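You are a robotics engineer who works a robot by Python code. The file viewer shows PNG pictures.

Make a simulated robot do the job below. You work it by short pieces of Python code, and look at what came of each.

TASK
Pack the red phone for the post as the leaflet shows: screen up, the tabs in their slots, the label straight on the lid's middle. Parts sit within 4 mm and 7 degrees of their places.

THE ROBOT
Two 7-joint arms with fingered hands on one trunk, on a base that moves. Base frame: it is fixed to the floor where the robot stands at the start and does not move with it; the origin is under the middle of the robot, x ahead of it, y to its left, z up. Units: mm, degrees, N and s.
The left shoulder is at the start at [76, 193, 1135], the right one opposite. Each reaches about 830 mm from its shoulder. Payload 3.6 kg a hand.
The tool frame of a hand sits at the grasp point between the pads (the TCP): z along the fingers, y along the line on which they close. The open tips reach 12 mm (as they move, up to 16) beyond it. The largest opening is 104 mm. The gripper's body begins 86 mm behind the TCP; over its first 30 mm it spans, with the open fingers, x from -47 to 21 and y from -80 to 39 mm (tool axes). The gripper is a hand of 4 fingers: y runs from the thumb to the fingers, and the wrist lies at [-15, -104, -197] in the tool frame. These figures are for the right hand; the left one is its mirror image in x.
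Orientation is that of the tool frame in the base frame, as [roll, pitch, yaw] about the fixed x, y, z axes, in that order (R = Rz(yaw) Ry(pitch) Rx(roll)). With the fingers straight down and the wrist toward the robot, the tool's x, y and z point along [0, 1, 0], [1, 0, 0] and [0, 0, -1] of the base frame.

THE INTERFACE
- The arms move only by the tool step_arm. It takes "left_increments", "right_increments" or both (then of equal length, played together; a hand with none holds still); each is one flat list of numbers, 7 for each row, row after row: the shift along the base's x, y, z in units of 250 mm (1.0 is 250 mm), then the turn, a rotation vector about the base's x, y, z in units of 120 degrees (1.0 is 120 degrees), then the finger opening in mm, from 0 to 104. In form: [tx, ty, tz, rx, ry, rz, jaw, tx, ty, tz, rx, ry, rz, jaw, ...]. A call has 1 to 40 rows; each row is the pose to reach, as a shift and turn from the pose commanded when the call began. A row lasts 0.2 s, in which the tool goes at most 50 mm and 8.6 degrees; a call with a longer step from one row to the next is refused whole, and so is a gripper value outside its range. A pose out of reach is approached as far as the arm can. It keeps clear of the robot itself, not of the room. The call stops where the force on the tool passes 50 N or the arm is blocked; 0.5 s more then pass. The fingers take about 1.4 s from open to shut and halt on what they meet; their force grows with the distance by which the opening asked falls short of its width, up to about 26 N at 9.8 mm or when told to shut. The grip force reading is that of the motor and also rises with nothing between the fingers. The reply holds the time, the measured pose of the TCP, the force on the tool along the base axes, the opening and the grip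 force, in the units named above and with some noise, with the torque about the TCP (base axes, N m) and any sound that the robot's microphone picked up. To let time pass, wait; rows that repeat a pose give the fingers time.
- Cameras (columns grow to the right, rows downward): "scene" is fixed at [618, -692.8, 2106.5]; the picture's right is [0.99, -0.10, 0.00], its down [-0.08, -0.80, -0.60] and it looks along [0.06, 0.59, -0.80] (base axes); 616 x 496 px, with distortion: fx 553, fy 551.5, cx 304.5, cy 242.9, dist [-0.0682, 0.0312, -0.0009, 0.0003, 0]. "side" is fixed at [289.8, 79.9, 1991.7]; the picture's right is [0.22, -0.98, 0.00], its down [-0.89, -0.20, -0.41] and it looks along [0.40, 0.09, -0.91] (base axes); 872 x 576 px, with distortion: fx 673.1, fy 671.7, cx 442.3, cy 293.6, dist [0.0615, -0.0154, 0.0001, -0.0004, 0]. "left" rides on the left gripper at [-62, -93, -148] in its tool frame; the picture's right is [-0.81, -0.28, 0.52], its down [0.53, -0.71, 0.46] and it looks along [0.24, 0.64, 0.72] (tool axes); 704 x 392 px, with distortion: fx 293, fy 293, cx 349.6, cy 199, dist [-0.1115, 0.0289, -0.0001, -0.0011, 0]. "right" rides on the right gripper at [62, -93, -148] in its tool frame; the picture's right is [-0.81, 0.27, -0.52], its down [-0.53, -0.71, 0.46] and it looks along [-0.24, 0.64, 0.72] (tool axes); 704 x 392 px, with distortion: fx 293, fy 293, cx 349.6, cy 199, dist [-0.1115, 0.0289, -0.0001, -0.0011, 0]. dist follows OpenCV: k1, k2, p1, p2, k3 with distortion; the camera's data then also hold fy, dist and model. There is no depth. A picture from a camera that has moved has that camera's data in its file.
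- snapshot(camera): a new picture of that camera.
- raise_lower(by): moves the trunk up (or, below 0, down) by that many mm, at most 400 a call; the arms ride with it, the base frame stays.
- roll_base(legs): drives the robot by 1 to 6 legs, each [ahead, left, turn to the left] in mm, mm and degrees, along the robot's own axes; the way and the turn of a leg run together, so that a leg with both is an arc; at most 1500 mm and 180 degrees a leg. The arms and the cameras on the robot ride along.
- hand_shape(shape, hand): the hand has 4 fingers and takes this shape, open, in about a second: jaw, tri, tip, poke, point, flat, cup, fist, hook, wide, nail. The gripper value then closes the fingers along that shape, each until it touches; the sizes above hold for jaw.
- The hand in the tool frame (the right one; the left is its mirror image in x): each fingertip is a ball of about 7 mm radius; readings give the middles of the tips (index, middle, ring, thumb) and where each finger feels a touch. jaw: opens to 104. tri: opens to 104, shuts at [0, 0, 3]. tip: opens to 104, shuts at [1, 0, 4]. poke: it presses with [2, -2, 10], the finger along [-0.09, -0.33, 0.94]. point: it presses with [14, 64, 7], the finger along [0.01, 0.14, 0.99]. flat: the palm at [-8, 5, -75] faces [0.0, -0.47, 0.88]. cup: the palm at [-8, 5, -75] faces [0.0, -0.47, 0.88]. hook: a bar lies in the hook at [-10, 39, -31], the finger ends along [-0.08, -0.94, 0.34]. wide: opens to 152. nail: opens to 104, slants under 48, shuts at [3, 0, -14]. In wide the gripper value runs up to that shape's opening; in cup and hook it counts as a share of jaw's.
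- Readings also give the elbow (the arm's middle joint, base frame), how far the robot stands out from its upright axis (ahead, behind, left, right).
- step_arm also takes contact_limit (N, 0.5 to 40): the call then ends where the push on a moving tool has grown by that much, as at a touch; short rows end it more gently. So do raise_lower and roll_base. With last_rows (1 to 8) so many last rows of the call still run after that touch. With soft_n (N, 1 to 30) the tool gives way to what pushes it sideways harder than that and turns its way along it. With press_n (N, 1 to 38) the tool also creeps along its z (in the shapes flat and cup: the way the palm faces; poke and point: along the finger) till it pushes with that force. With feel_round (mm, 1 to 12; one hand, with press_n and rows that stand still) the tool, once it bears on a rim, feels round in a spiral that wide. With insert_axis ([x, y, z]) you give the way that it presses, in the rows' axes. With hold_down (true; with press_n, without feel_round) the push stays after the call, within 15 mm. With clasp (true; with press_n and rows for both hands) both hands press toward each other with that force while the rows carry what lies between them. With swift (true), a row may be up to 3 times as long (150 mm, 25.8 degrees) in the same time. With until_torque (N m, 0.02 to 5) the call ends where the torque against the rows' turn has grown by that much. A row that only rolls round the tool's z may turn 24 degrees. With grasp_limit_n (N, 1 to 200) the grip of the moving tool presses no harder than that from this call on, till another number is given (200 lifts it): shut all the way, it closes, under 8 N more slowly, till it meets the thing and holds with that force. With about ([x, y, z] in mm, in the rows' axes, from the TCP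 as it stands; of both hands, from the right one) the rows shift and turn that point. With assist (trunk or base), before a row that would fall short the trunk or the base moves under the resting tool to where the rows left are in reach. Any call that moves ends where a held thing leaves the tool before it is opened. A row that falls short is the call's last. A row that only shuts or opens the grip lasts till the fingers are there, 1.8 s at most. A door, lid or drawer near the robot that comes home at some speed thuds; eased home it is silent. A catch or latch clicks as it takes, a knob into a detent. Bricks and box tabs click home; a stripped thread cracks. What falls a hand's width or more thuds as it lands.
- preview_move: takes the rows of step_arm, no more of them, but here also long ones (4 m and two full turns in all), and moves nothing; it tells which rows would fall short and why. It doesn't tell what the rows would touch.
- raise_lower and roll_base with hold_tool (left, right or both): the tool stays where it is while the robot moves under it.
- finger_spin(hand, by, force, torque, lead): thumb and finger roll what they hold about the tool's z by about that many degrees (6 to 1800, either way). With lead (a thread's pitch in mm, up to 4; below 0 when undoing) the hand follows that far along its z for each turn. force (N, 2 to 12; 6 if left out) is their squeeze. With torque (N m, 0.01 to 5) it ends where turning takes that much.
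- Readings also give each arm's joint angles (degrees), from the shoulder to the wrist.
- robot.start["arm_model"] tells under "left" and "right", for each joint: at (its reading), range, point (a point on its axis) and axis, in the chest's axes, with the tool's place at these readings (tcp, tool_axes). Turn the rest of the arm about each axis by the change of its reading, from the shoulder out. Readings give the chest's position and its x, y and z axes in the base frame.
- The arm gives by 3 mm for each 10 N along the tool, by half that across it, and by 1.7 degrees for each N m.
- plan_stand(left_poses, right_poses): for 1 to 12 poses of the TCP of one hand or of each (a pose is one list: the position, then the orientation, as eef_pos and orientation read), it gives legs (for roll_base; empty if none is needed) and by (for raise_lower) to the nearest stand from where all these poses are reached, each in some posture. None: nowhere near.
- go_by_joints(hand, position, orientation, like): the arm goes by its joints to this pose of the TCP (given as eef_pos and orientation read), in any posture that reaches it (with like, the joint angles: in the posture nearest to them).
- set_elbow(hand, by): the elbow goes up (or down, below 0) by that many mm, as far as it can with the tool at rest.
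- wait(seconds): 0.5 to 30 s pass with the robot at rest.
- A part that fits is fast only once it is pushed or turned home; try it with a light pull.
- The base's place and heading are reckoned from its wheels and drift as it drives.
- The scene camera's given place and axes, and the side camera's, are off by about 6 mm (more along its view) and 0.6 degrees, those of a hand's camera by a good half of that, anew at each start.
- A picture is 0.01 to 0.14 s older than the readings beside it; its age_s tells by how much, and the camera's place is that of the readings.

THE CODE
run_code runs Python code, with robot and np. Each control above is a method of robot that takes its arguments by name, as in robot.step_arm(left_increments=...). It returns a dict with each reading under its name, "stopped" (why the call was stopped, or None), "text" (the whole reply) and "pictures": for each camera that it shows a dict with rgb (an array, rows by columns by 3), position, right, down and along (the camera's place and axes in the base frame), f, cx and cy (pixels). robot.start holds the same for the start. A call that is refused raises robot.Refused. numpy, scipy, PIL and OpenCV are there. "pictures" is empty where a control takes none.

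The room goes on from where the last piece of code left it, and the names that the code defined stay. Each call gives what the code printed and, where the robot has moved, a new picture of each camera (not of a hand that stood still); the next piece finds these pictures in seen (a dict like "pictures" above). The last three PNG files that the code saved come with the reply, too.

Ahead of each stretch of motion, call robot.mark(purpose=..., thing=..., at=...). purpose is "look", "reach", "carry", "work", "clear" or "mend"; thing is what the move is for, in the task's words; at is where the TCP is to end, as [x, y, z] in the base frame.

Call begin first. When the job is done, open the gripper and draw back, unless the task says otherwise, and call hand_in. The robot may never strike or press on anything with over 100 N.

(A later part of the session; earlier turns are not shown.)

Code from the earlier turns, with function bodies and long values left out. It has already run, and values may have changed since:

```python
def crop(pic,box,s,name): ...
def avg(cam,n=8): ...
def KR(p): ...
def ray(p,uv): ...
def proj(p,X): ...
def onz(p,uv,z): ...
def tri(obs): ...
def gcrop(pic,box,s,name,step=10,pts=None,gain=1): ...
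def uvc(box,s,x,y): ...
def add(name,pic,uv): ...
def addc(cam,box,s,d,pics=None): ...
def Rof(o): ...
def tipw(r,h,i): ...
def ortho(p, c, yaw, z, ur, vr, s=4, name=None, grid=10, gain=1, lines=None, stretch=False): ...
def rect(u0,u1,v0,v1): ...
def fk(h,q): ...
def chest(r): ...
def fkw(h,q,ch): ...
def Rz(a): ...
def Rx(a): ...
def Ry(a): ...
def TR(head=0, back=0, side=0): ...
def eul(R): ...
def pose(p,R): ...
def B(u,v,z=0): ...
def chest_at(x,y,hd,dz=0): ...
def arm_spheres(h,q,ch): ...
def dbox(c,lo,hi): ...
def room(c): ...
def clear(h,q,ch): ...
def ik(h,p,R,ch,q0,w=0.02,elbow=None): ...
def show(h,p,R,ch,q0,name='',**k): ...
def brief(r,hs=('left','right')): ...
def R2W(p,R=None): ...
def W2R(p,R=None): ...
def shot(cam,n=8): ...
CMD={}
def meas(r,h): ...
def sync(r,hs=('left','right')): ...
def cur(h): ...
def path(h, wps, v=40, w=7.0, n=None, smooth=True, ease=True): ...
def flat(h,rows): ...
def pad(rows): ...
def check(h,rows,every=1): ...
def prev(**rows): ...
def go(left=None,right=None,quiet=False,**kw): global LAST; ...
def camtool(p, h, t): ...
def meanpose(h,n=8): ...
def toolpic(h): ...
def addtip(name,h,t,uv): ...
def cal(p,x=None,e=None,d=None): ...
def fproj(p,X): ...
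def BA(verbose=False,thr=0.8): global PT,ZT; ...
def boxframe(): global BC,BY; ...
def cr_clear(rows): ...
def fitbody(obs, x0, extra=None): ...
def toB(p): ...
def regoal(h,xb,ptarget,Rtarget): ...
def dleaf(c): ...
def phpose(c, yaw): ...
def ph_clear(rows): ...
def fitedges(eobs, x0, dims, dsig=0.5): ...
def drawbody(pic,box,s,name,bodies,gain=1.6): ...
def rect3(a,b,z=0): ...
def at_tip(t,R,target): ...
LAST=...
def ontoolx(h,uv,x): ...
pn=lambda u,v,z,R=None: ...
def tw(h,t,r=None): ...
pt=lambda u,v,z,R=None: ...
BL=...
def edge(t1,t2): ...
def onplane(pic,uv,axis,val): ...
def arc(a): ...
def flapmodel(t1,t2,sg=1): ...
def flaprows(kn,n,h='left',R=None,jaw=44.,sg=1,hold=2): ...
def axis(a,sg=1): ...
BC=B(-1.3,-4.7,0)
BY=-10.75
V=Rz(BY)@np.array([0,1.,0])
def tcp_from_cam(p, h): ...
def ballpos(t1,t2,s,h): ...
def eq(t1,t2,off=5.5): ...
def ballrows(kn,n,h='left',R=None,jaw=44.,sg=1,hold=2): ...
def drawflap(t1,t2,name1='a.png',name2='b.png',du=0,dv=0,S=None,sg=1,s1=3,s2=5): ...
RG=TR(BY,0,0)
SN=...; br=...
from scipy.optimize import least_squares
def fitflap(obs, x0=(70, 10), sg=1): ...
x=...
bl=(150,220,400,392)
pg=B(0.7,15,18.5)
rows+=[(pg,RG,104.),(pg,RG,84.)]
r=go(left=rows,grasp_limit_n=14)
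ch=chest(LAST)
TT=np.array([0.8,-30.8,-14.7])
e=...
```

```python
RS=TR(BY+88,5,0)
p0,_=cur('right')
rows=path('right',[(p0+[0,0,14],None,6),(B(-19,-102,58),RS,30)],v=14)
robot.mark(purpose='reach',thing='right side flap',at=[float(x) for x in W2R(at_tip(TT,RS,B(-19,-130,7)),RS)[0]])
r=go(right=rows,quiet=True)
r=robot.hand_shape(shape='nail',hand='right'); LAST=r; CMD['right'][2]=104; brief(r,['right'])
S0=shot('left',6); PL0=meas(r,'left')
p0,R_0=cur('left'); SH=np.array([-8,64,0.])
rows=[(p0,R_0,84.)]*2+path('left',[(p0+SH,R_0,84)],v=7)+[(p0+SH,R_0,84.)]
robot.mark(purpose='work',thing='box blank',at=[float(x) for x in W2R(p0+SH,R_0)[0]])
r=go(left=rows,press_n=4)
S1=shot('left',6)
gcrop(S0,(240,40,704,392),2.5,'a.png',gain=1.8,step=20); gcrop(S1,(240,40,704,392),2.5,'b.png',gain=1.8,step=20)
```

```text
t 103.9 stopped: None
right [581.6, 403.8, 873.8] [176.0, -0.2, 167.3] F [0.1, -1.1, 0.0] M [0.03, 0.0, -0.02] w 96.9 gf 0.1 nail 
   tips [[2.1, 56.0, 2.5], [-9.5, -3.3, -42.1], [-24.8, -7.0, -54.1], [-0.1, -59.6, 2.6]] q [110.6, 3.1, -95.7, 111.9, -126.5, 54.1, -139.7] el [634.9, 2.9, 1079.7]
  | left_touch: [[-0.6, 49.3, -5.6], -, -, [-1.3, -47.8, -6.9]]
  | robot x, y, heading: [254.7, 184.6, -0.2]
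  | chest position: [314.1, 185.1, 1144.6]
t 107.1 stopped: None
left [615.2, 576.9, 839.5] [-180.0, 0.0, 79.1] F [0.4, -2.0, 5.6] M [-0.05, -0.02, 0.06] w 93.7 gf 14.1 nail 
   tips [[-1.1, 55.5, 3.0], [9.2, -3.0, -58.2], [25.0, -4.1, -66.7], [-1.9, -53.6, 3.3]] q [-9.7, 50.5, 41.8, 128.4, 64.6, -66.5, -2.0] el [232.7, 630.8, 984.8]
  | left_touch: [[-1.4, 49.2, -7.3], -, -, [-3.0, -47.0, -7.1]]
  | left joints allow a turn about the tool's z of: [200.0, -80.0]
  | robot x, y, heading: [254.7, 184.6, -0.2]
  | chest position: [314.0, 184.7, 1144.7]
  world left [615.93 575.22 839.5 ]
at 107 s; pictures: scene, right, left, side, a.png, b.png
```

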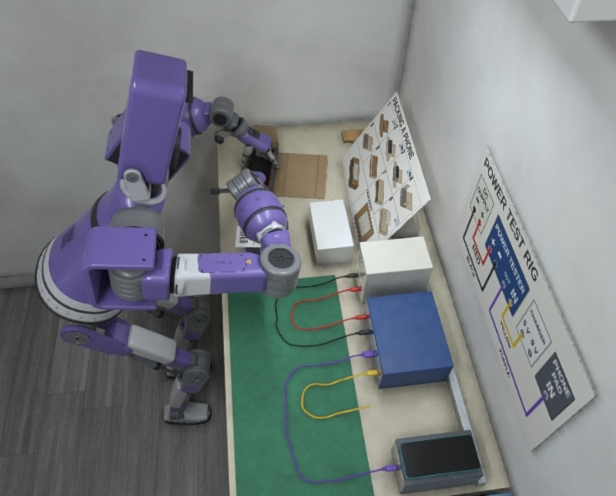

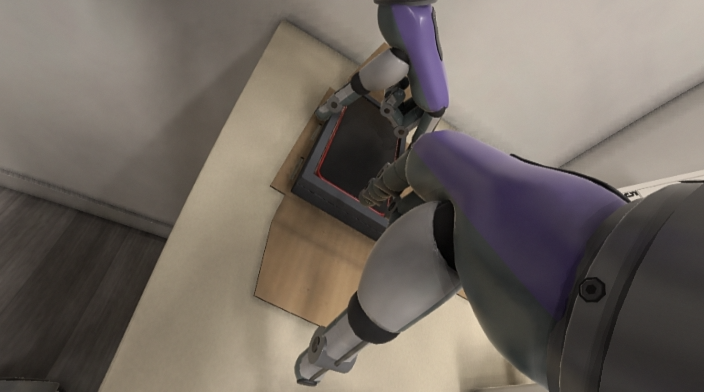

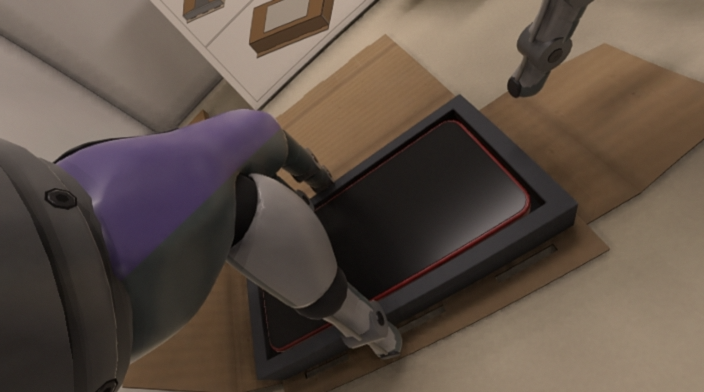

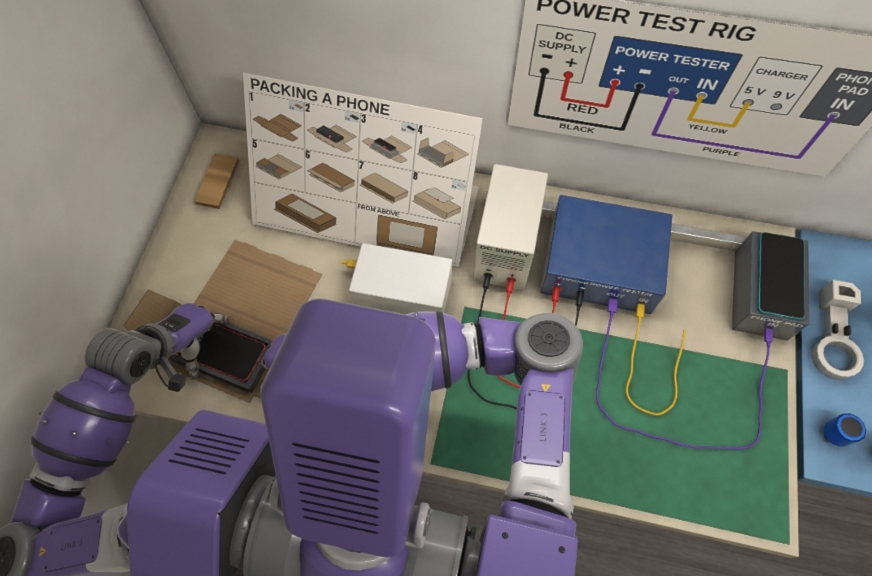

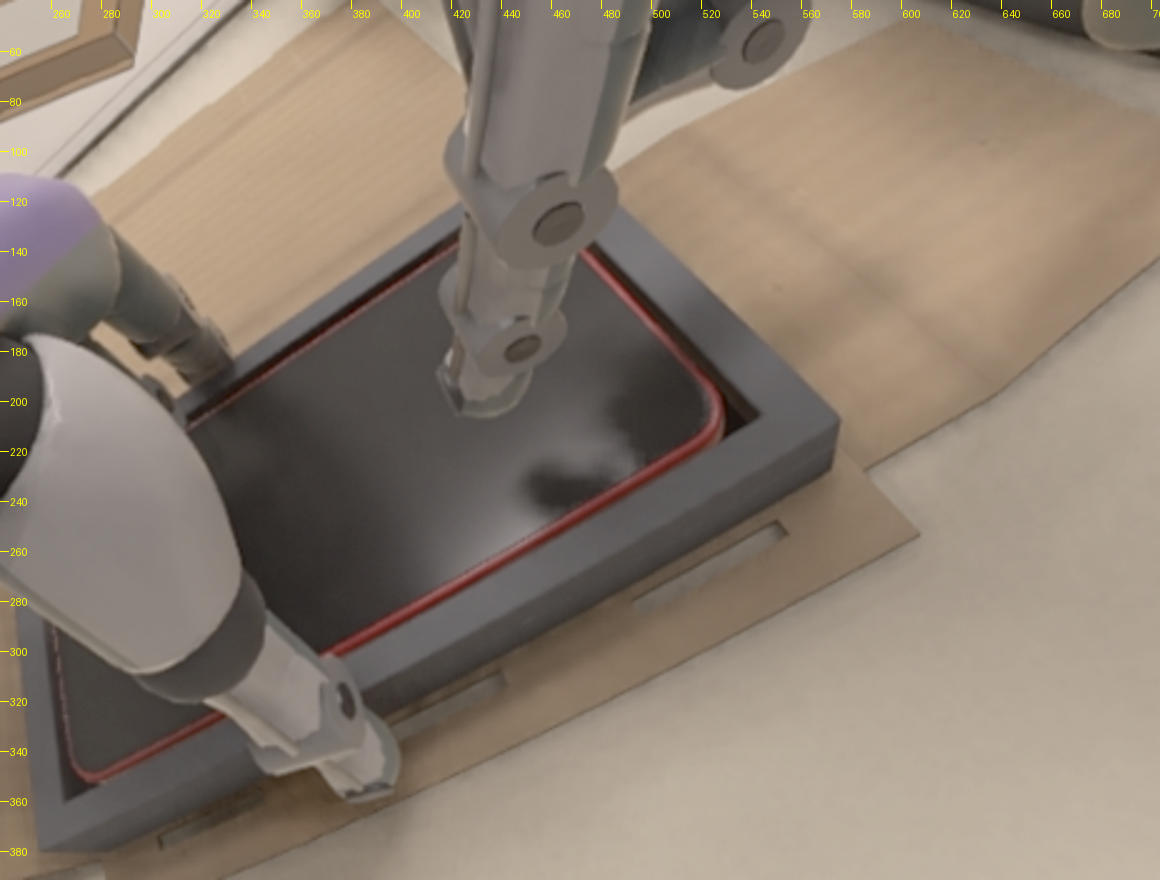

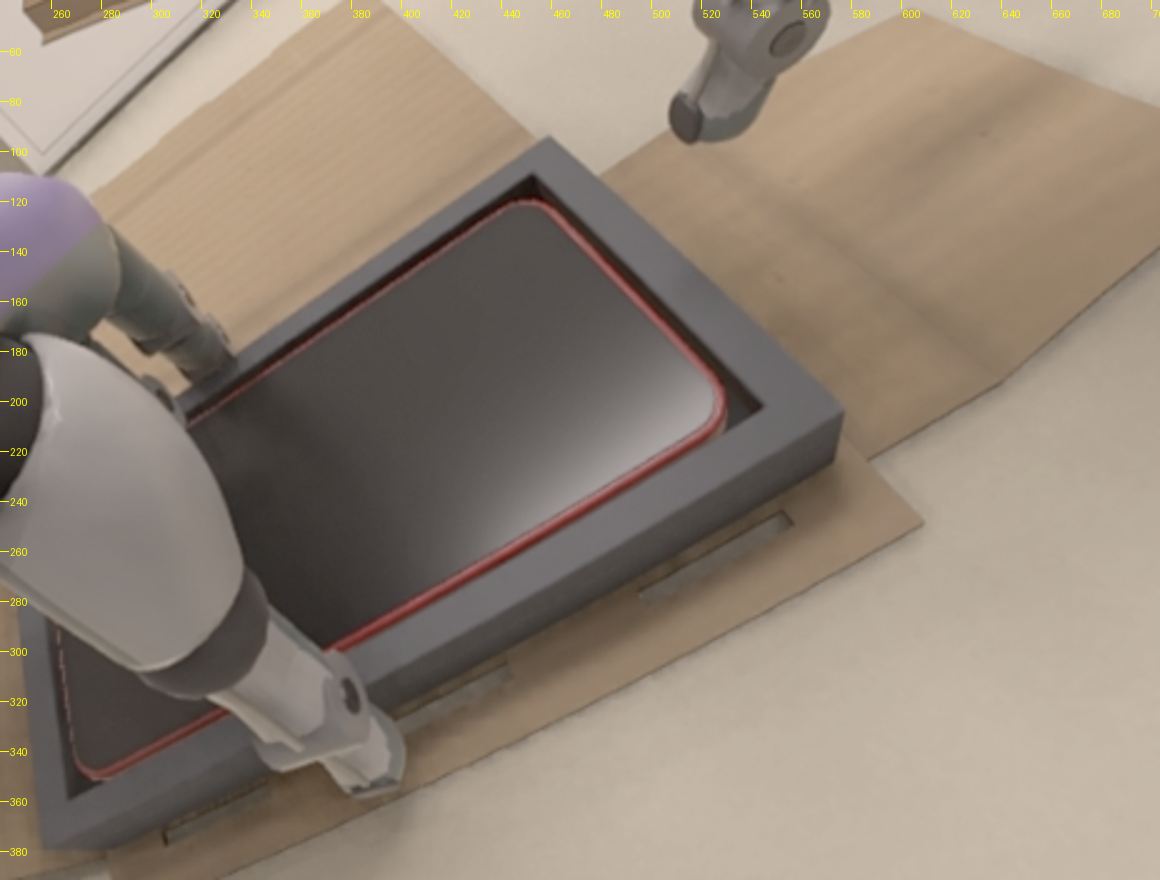

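```python
BC0=BC.copy()
BC=BC+np.r_[(meas(r,'left')[0]-PL0[0])[:2],0]; print(BC)
SN={c:shot(c,6) for c in ('left','right','side')}
ortho(SN['left'],BC,BY,ZT,(-90,230),(-200,110),3,'a.png',lines=BL,gain=1.6);
ortho(SN['right'],BC,BY,ZT,(-90,100),(-200,110),4,'b.png',lines=BL,gain=1.4);
ortho(SN['side'],BC,BY,ZT,(-90,230),(-200,200),3,'c.png',lines=BL,gain=1.4);
```

```text
[612.78 561.12 820.8 ]
at 107 s; pictures: a.png, b.png, c.png
```

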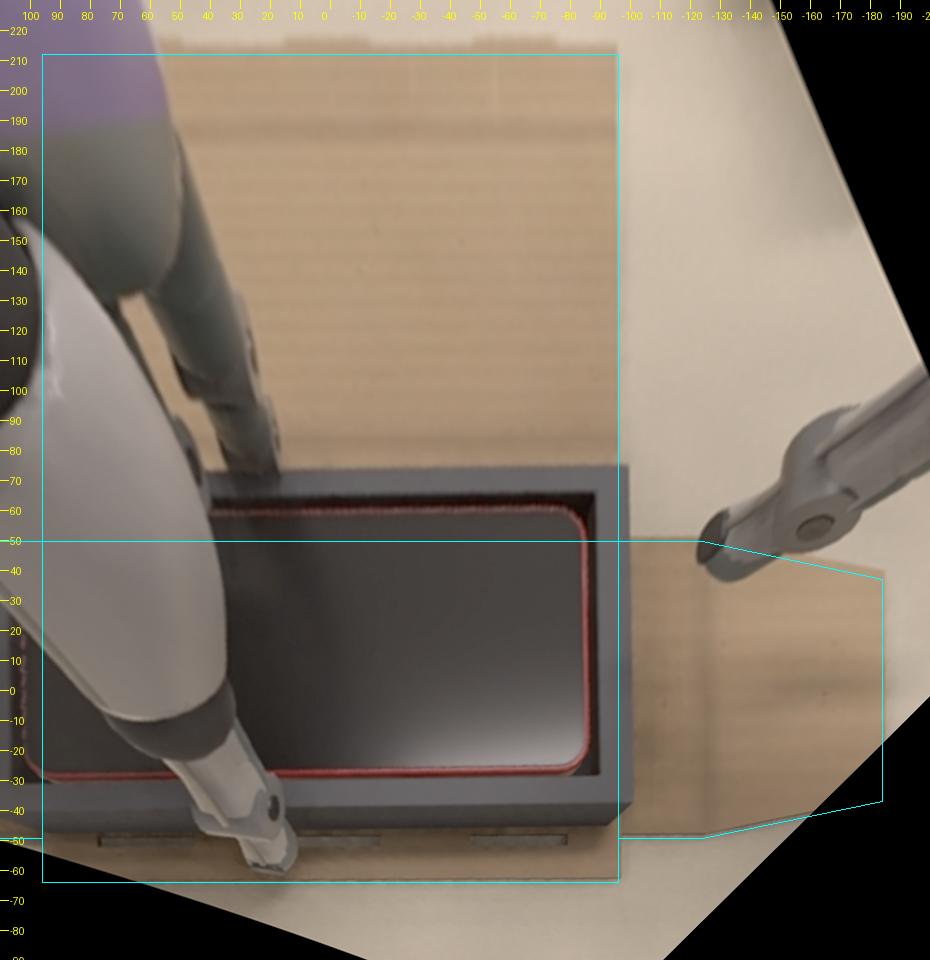

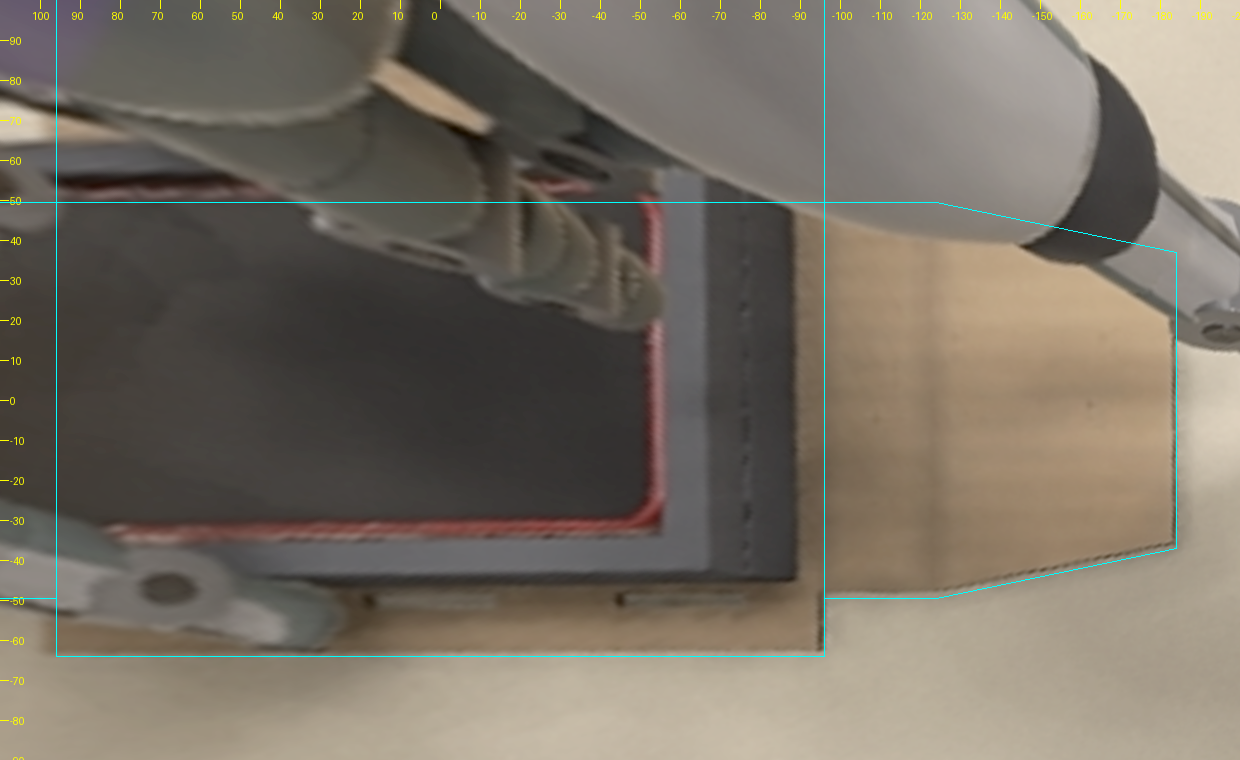

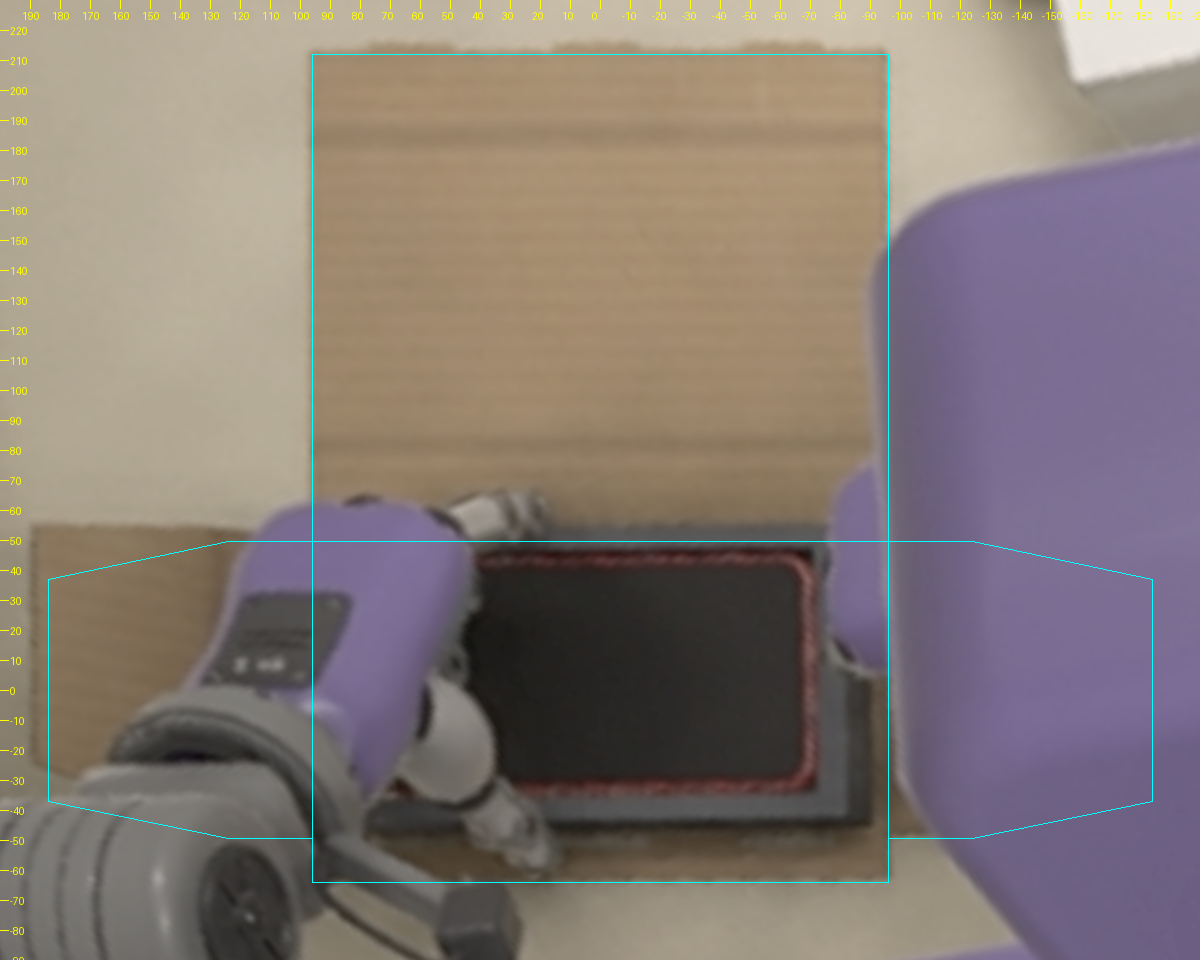

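```python
BC=B(1.5,1.0,0)
p0,R_0=cur('left')
robot.mark(purpose='work',thing='box blank',at=[float(x) for x in W2R(p0,R_0)[0]])
r=go(left=[(p0,R_0,84.)]*4,press_n=12,hold_down=True,quiet=True); print(r['left_mean force'])
RS=TR(BY+89,5,0)
ptr=lambda u,v,z,R=None: at_tip(TT,RS if R is None else R,B(u,v,z))
rows=path('right',[(ptr(0,-193,34),RS,44),(ptr(0,-194,16),RS,44)],v=12)+[(ptr(0,-194,11),RS,44.),(ptr(0,-194,9),RS,44.),(ptr(0,-194,9),RS,44.)]
prev(right=rows)
robot.mark(purpose='reach',thing='right side flap',at=[float(x) for x in W2R(ptr(0,-188,7),RS)[0]])
r=go(right=rows)
print(tw('right',TT), tw('right',r['right_fingertips'][3]), tw('right',r['right_fingertips'][0]))
SN={c:shot(c,6) for c in ('left','right')}
bl=(480,0,704,200); br=(200,200,420,392)
drawflap(0,0,sg=-1,s1=5,s2=5)
```

```text
[0.1, -1.9, 9.41]
right rows 9 min clearance (14, 'h2', 'printer') max ik err 0.0 end q [ 104.    4. -101.  108. -134.   48. -142.] elbow [ 628.   -1. 1044.]
every row is in reach
right fingertips at the last pose, as now bent (base frame): [[597.0, 460.0, 814.0], [592.0, 394.0, 858.0], [607.0, 387.0, 866.0], [573.0, 344.0, 805.0]]
t 110.4 stopped: None
right [585.8, 401.1, 814.4] [175.9, 0.0, 168.6] F [0.6, 2.5, 6.4] M [-0.2, 0.04, 0.04] w 43.6 gf 0.1 nail 
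   tips [[0.7, 28.9, -13.4], [-8.0, -4.3, -47.1], [-24.8, -7.0, -54.1], [1.2, -27.7, -14.6]] q [104.7, 3.3, -101.1, 107.2, -132.6, 48.5, -142.2] el [629.1, 0.4, 1044.8]
  | left_touch: [[-1.8, 48.5, -6.7], -, -, [-1.1, -47.1, -7.9]]
  | right_touch: [-, -, -, [-2.2, -30.3, -8.2]]
  | right joints allow a turn about the tool's z of: [100.0, -20.0]
  | robot x, y, heading: [254.8, 184.7, -0.2]
  | chest position: [313.0, 185.5, 1147.2]
  world right [586.38 399.45 814.4 ]
[   1.52 -196.51    6.06] [   1.16 -193.41    6.18] [   2.35 -136.88    9.03]
at 110 s; pictures: scene, right, side, a.png, b.png
```

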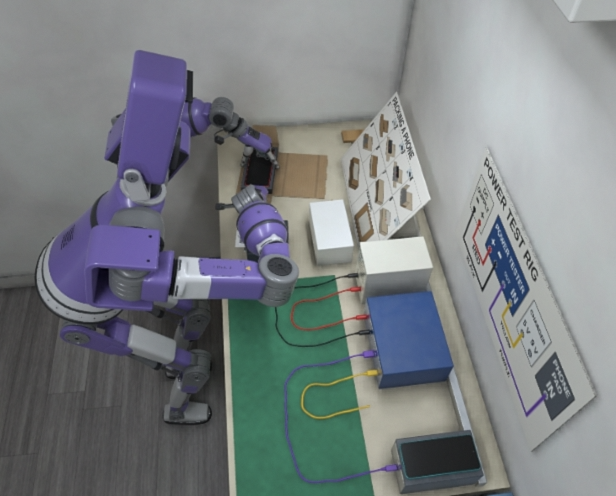

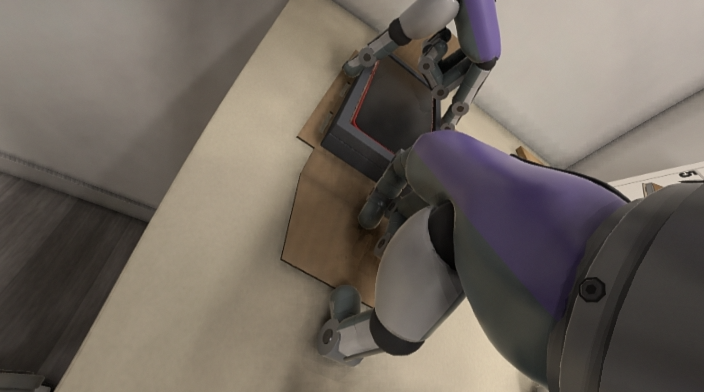

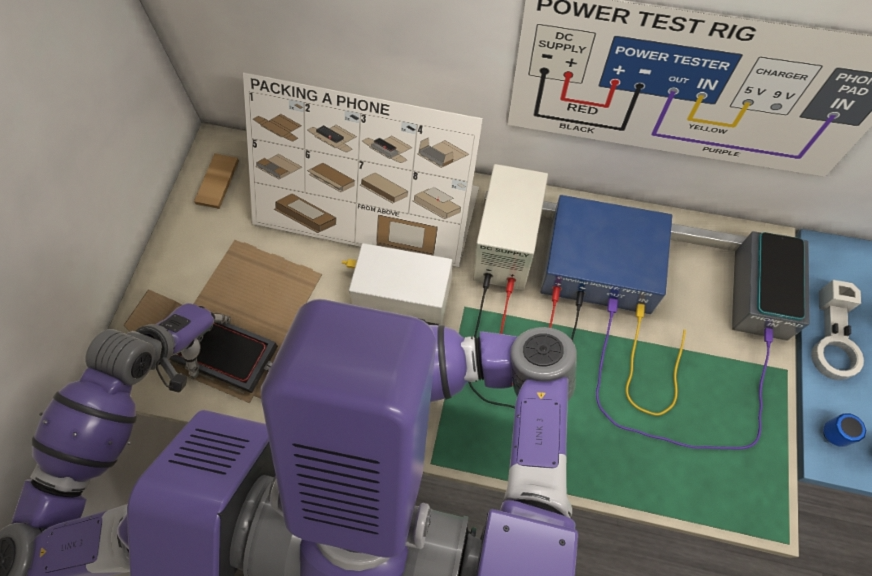

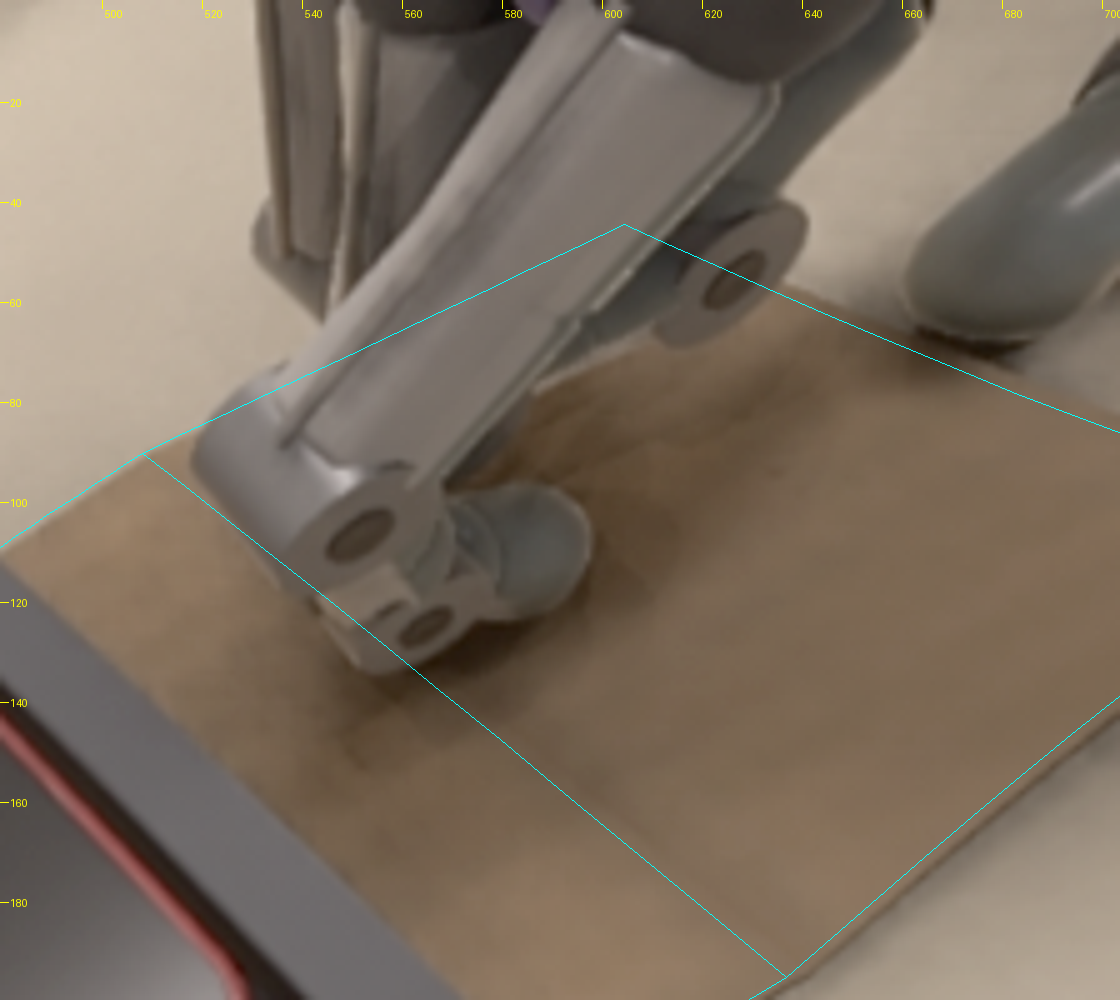

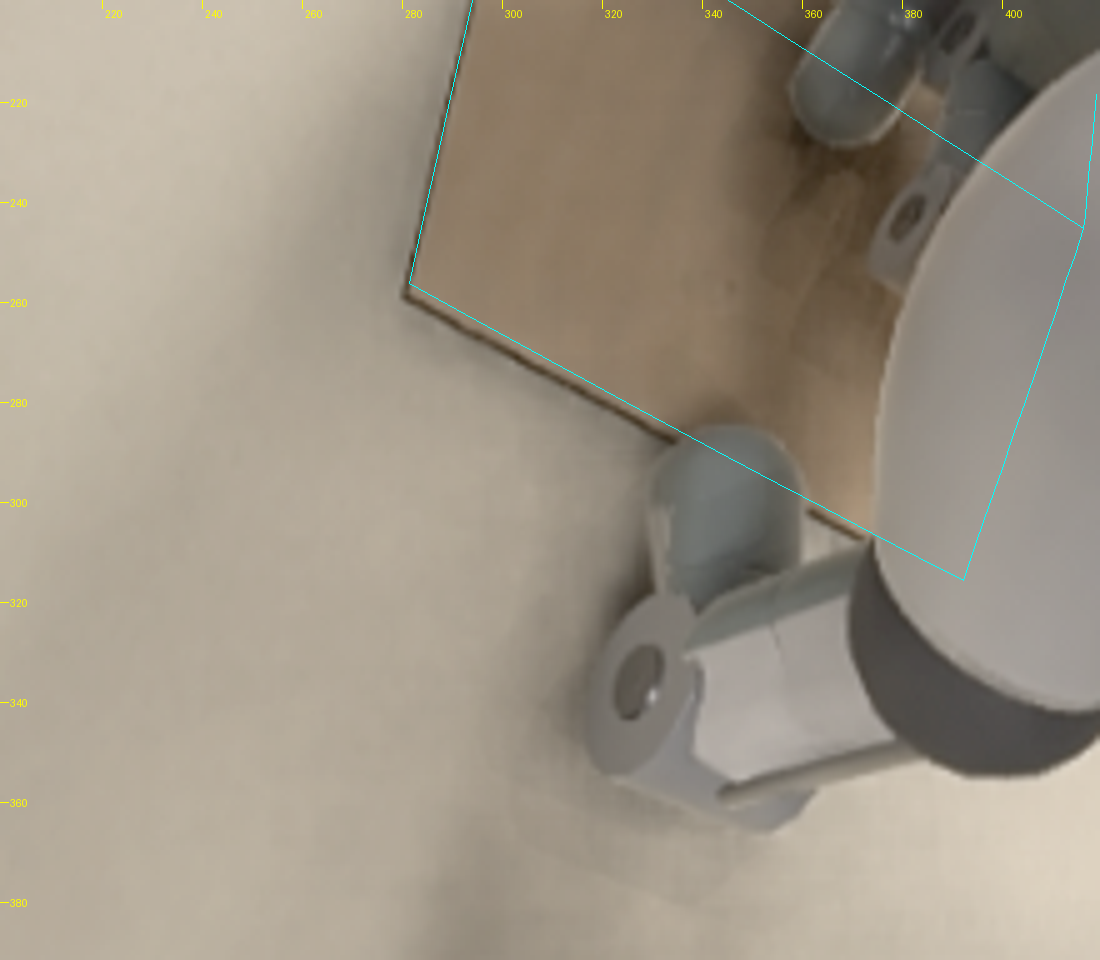

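```python
SN={c:shot(c,16) for c in ('left','right')}
gcrop(SN['left'],(630,15,704,100),12,'a.png',gain=2.2)
gcrop(SN['right'],(305,270,385,375),9,'b.png',gain=2.0)
Lc=cal(SN['left'])
print(proj(Lc,B(1.2,-193.4,6.2)), proj(Lc,B(1.2,-184,0)), proj(Lc,B(1.2,-188,-1.3)))
print(CMD['right'][0], LAST['right_eef_pos'])
print(LAST['text'])
```

```text
[684.08  47.6 ] [660.51  69.06] [667.43  66.33]
[584.97 404.   817.85] [585.8, 401.1, 814.4]
t: 110.4
left_eef_pos: [614.9, 577.4, 837.0]
left_orientation: [179.8, -0.1, 79.5]
left_wrist_force: [1.2, -3.3, 11.7]
left_still pressing with: 12
left_moment: [0.01, -0.03, 0.2]
left_grip_width: 94.4
left_grasp_force: 13.6
left_shape: nail
left_fingertips: [[0.5, 55.3, 3.1], [9.2, -3.0, -58.2], [25.0, -4.1, -66.7], [0.0, -55.3, 2.9]]
left_touch: [[-1.8, 48.5, -6.7], -, -, [-1.1, -47.1, -7.9]]
left_joint angles: [-9.7, 50.3, 41.6, 128.6, 64.1, -66.3, -1.6]
left_elbow: [232.1, 630.8, 980.9]
right_eef_pos: [585.8, 401.1, 814.4]
right_orientation: [175.9, 0.0, 168.6]
right_wrist_force: [0.6, 2.5, 6.4]
right_moment: [-0.2, 0.04, 0.04]
right_grip_width: 43.6
right_grasp_force: 0.1
right_shape: nail
right_fingertips: [[0.7, 28.9, -13.4], [-8.0, -4.3, -47.1], [-24.8, -7.0, -54.1], [1.2, -27.7, -14.6]]
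right_touch: [-, -, -, [-2.2, -30.3, -8.2]]
right_joint angles: [104.7, 3.3, -101.1, 107.2, -132.6, 48.5, -142.2]
right_elbow: [629.1, 0.4, 1044.8]
right joints allow a turn about the tool's z of: [100.0, -20.0]
trunk travel left (down, up): [-368.0, 168.0]
robot x, y, heading: [254.8, 184.7, -0.2]
stands out: [448.0, 268.0, 515.0, 260.0]
chest position: [313.0, 185.5, 1147.2]
chest axes: [[0.8622, -0.0047, -0.5065], [0.0059, 1.0, 0.0007], [0.5065, -0.0036, 0.8622]]
at 110 s; pictures: a.png, b.png
```

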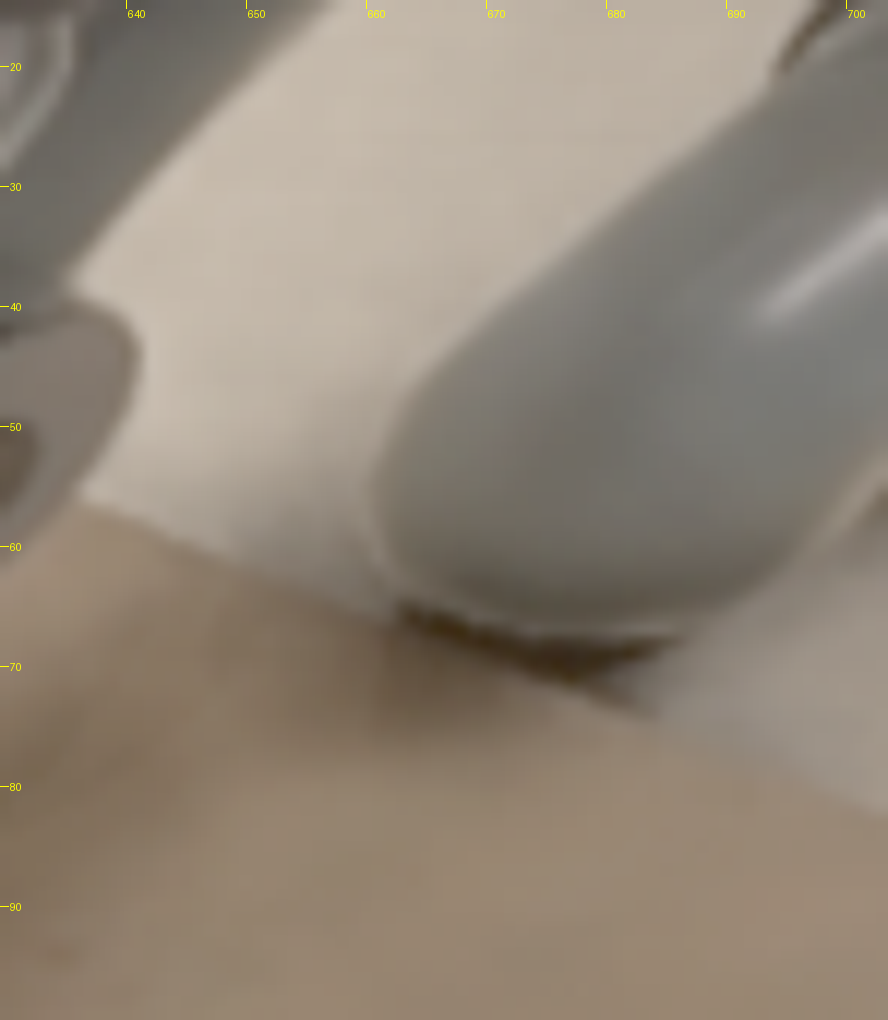

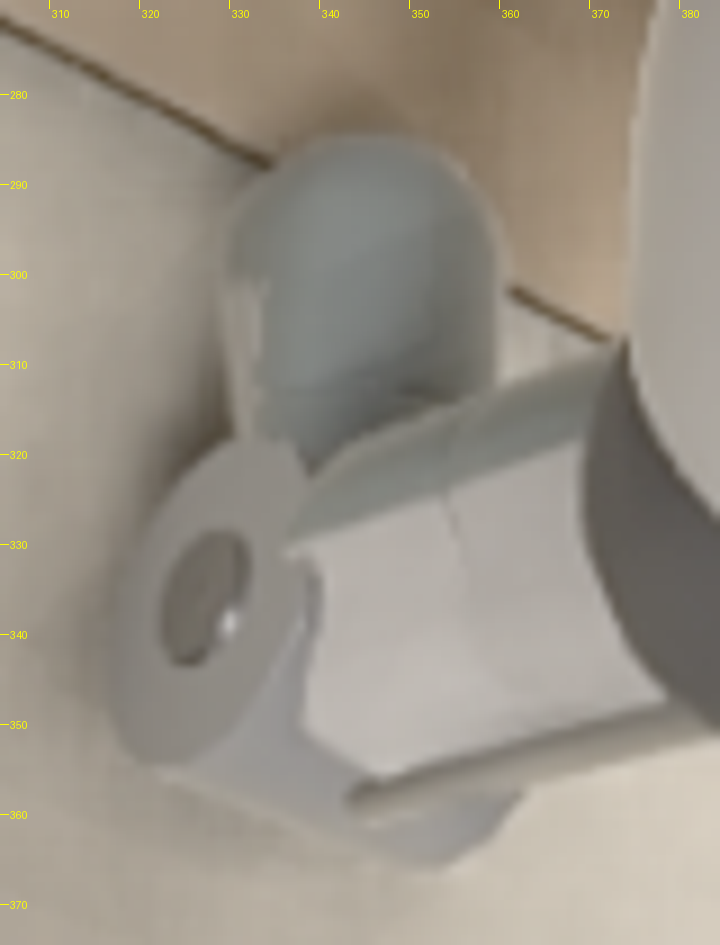

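```python
sync(LAST,['right']); p0,R_0=cur('right')
rows=[(p0+V*d,R_0,44.) for d in (0,0,1.5,3,4.5,6,7,7.5,7.5,7.5,7.5)]
robot.mark(purpose='work',thing='right side flap',at=[float(x) for x in W2R(p0+V*7.5,R_0)[0]])
r=go(right=rows,press_n=2.5,insert_axis=[0,0,-1])
print(r['right_mean force'],tw('right',TT), tw('right',r['right_fingertips'][3]), tw('right',r['right_fingertips'][0]))
SN={c:shot(c,12) for c in ('left','right')}
gcrop(SN['left'],(630,15,704,100),12,'a.png',gain=2.2)
drawbody(SN['right'],br,5,'b.png',[(B(0,0,0),Rz(BY),L,'cyan') for L in flapmodel(0,0,-1)])
```

```text
t 113.1 stopped: None
right [585.6, 406.4, 815.1] [176.0, -0.1, 168.5] F [-2.0, -4.8, 2.3] M [-0.04, 0.04, -0.07] w 44.2 gf 0.0 nail 
   tips [[0.7, 28.9, -13.4], [-8.0, -4.3, -47.1], [-24.8, -7.0, -54.1], [2.0, -30.7, -14.7]] q [104.7, 2.3, -100.9, 106.1, -132.1, 48.6, -142.3] el [630.6, 8.0, 1044.4]
  | left_touch: [[-2.4, 49.6, -7.2], -, -, [-0.4, -46.6, -7.6]]
  | right_touch: [-, -, -, [-1.8, -27.6, -7.1]]
  | right joints allow a turn about the tool's z of: [100.0, -20.0]
  | robot x, y, heading: [254.7, 184.6, -0.2]
  | chest position: [312.8, 184.9, 1147.2]
  world right [586.18 404.75 815.1 ]
[-1.44, -3.43, 2.45] [   0.31 -191.32    6.81] [  -0.89 -191.2     6.82] [   1.25 -131.68    9.68]
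at 113 s; pictures: scene, right, side, a.png, b.png
```

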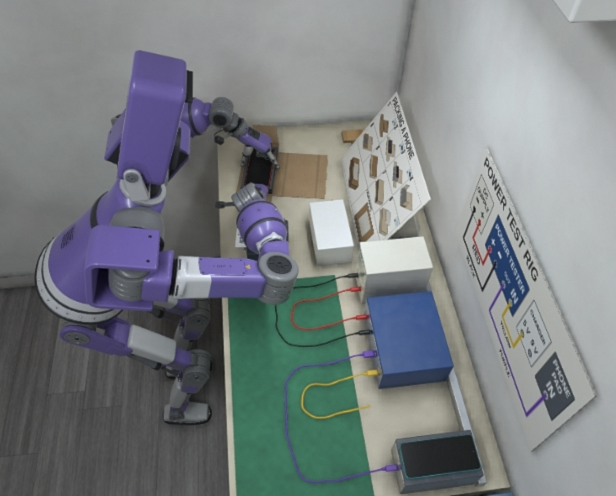

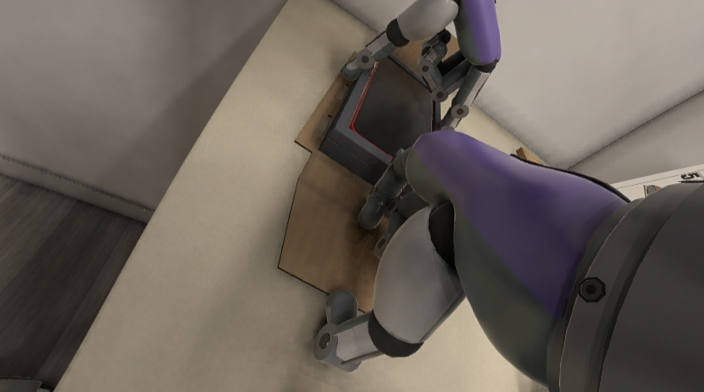

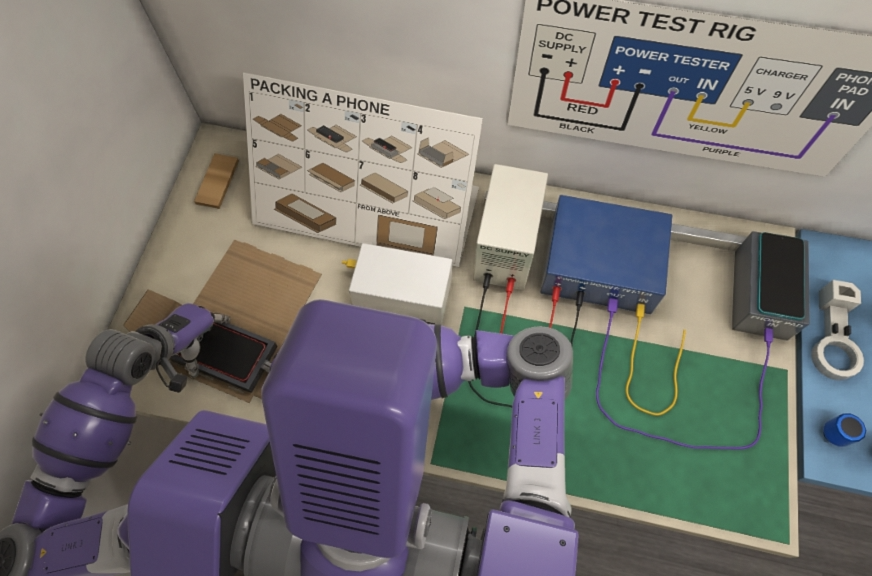

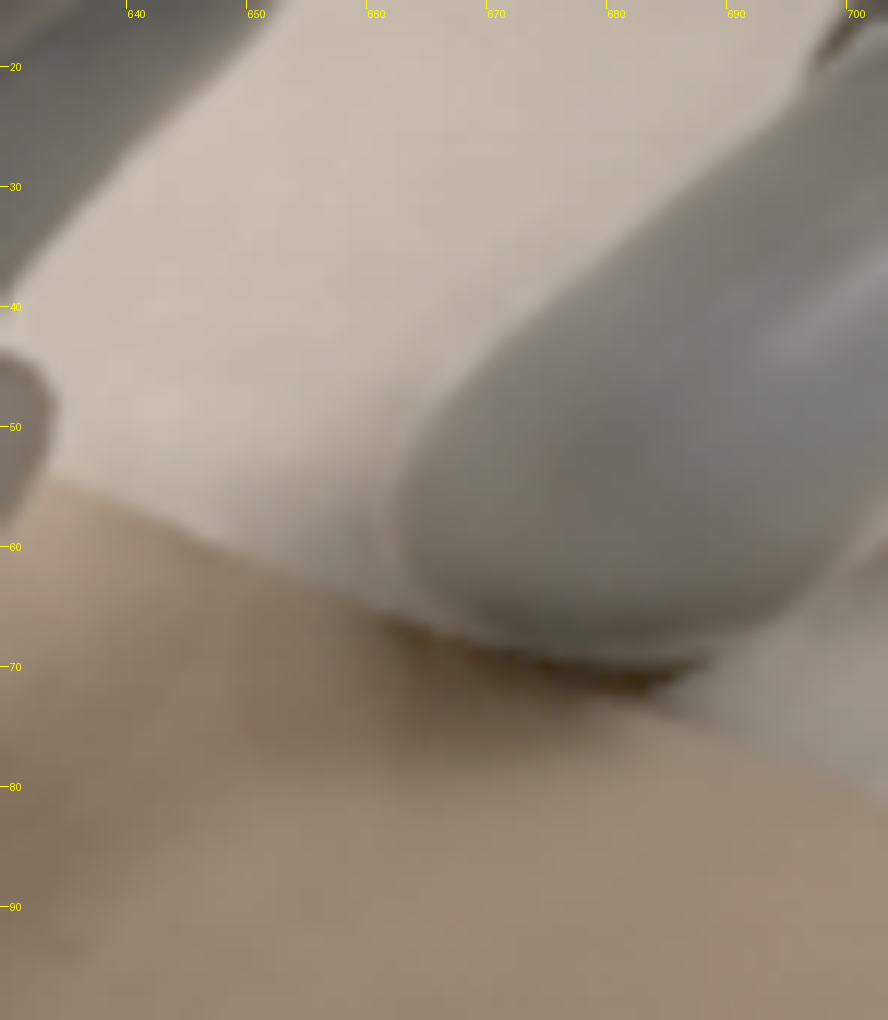

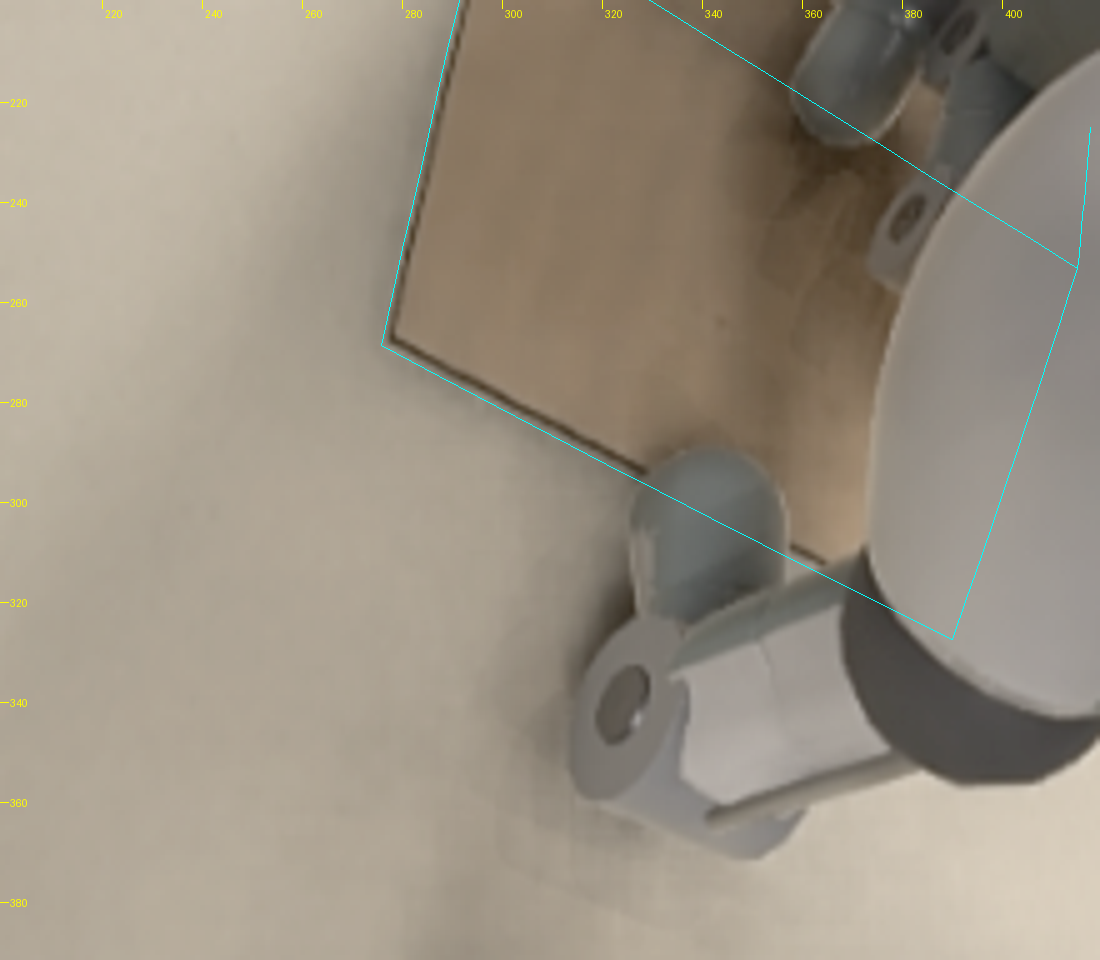

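```python
p0,R_0=cur('right')
rows=[(p0,R_0,44.)]*3+[(p0+[0,0,0.8],R_0,44.)]
fr=flaprows([(0,0),(3,6),(6,13),(8,22)],12,h='right',R=R_0,sg=-1,hold=2)
rows+=[(p+[0,0,1.0],R,j) for p,R,j in fr]
robot.mark(purpose='work',thing='right side flap',at=[float(x) for x in W2R(rows[-1][0],R_0)[0]])
r=go(right=rows,press_n=6,insert_axis=axis(12,-1))
print(r['right_mean force'],tw('right',TT), tw('right',r['right_fingertips'][3]), tw('right',r['right_fingertips'][0]))
SN={c:shot(c,6) for c in ('left','right')}
bl=(450,0,704,240)
drawflap(8,22,sg=-1,s1=4,s2=5)
```

```text
t 116.8 stopped: None
right [586.9, 414.4, 849.1] [176.1, 0.2, 168.5] F [-1.7, -5.7, 1.9] M [-0.03, 0.0, 0.0] w 43.9 gf 0.0 nail 
   tips [[0.7, 28.9, -13.4], [-8.0, -4.3, -47.1], [-24.8, -7.0, -54.1], [1.4, -28.6, -14.7]] q [108.4, 1.0, -98.1, 106.7, -127.5, 50.9, -142.5] el [636.1, 17.2, 1068.1]
  | left_touch: [[-1.4, 48.9, -8.3], -, -, [0.3, -46.9, -7.6]]
  | right_touch: [-, -, -, [-2.0, -23.9, -7.9]]
  | right joints allow a turn about the tool's z of: [90.0, -20.0]
  | robot x, y, heading: [254.7, 184.6, -0.2]
  | chest position: [313.0, 185.2, 1147.2]
  world right [587.49 412.75 849.1 ]
[-1.19, -5.86, 1.69] [   0.04 -183.2    40.86] [  -0.53 -180.99   41.01] [   0.96 -123.55   43.63]
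at 117 s; pictures: scene, right, side, a.png, b.png
```

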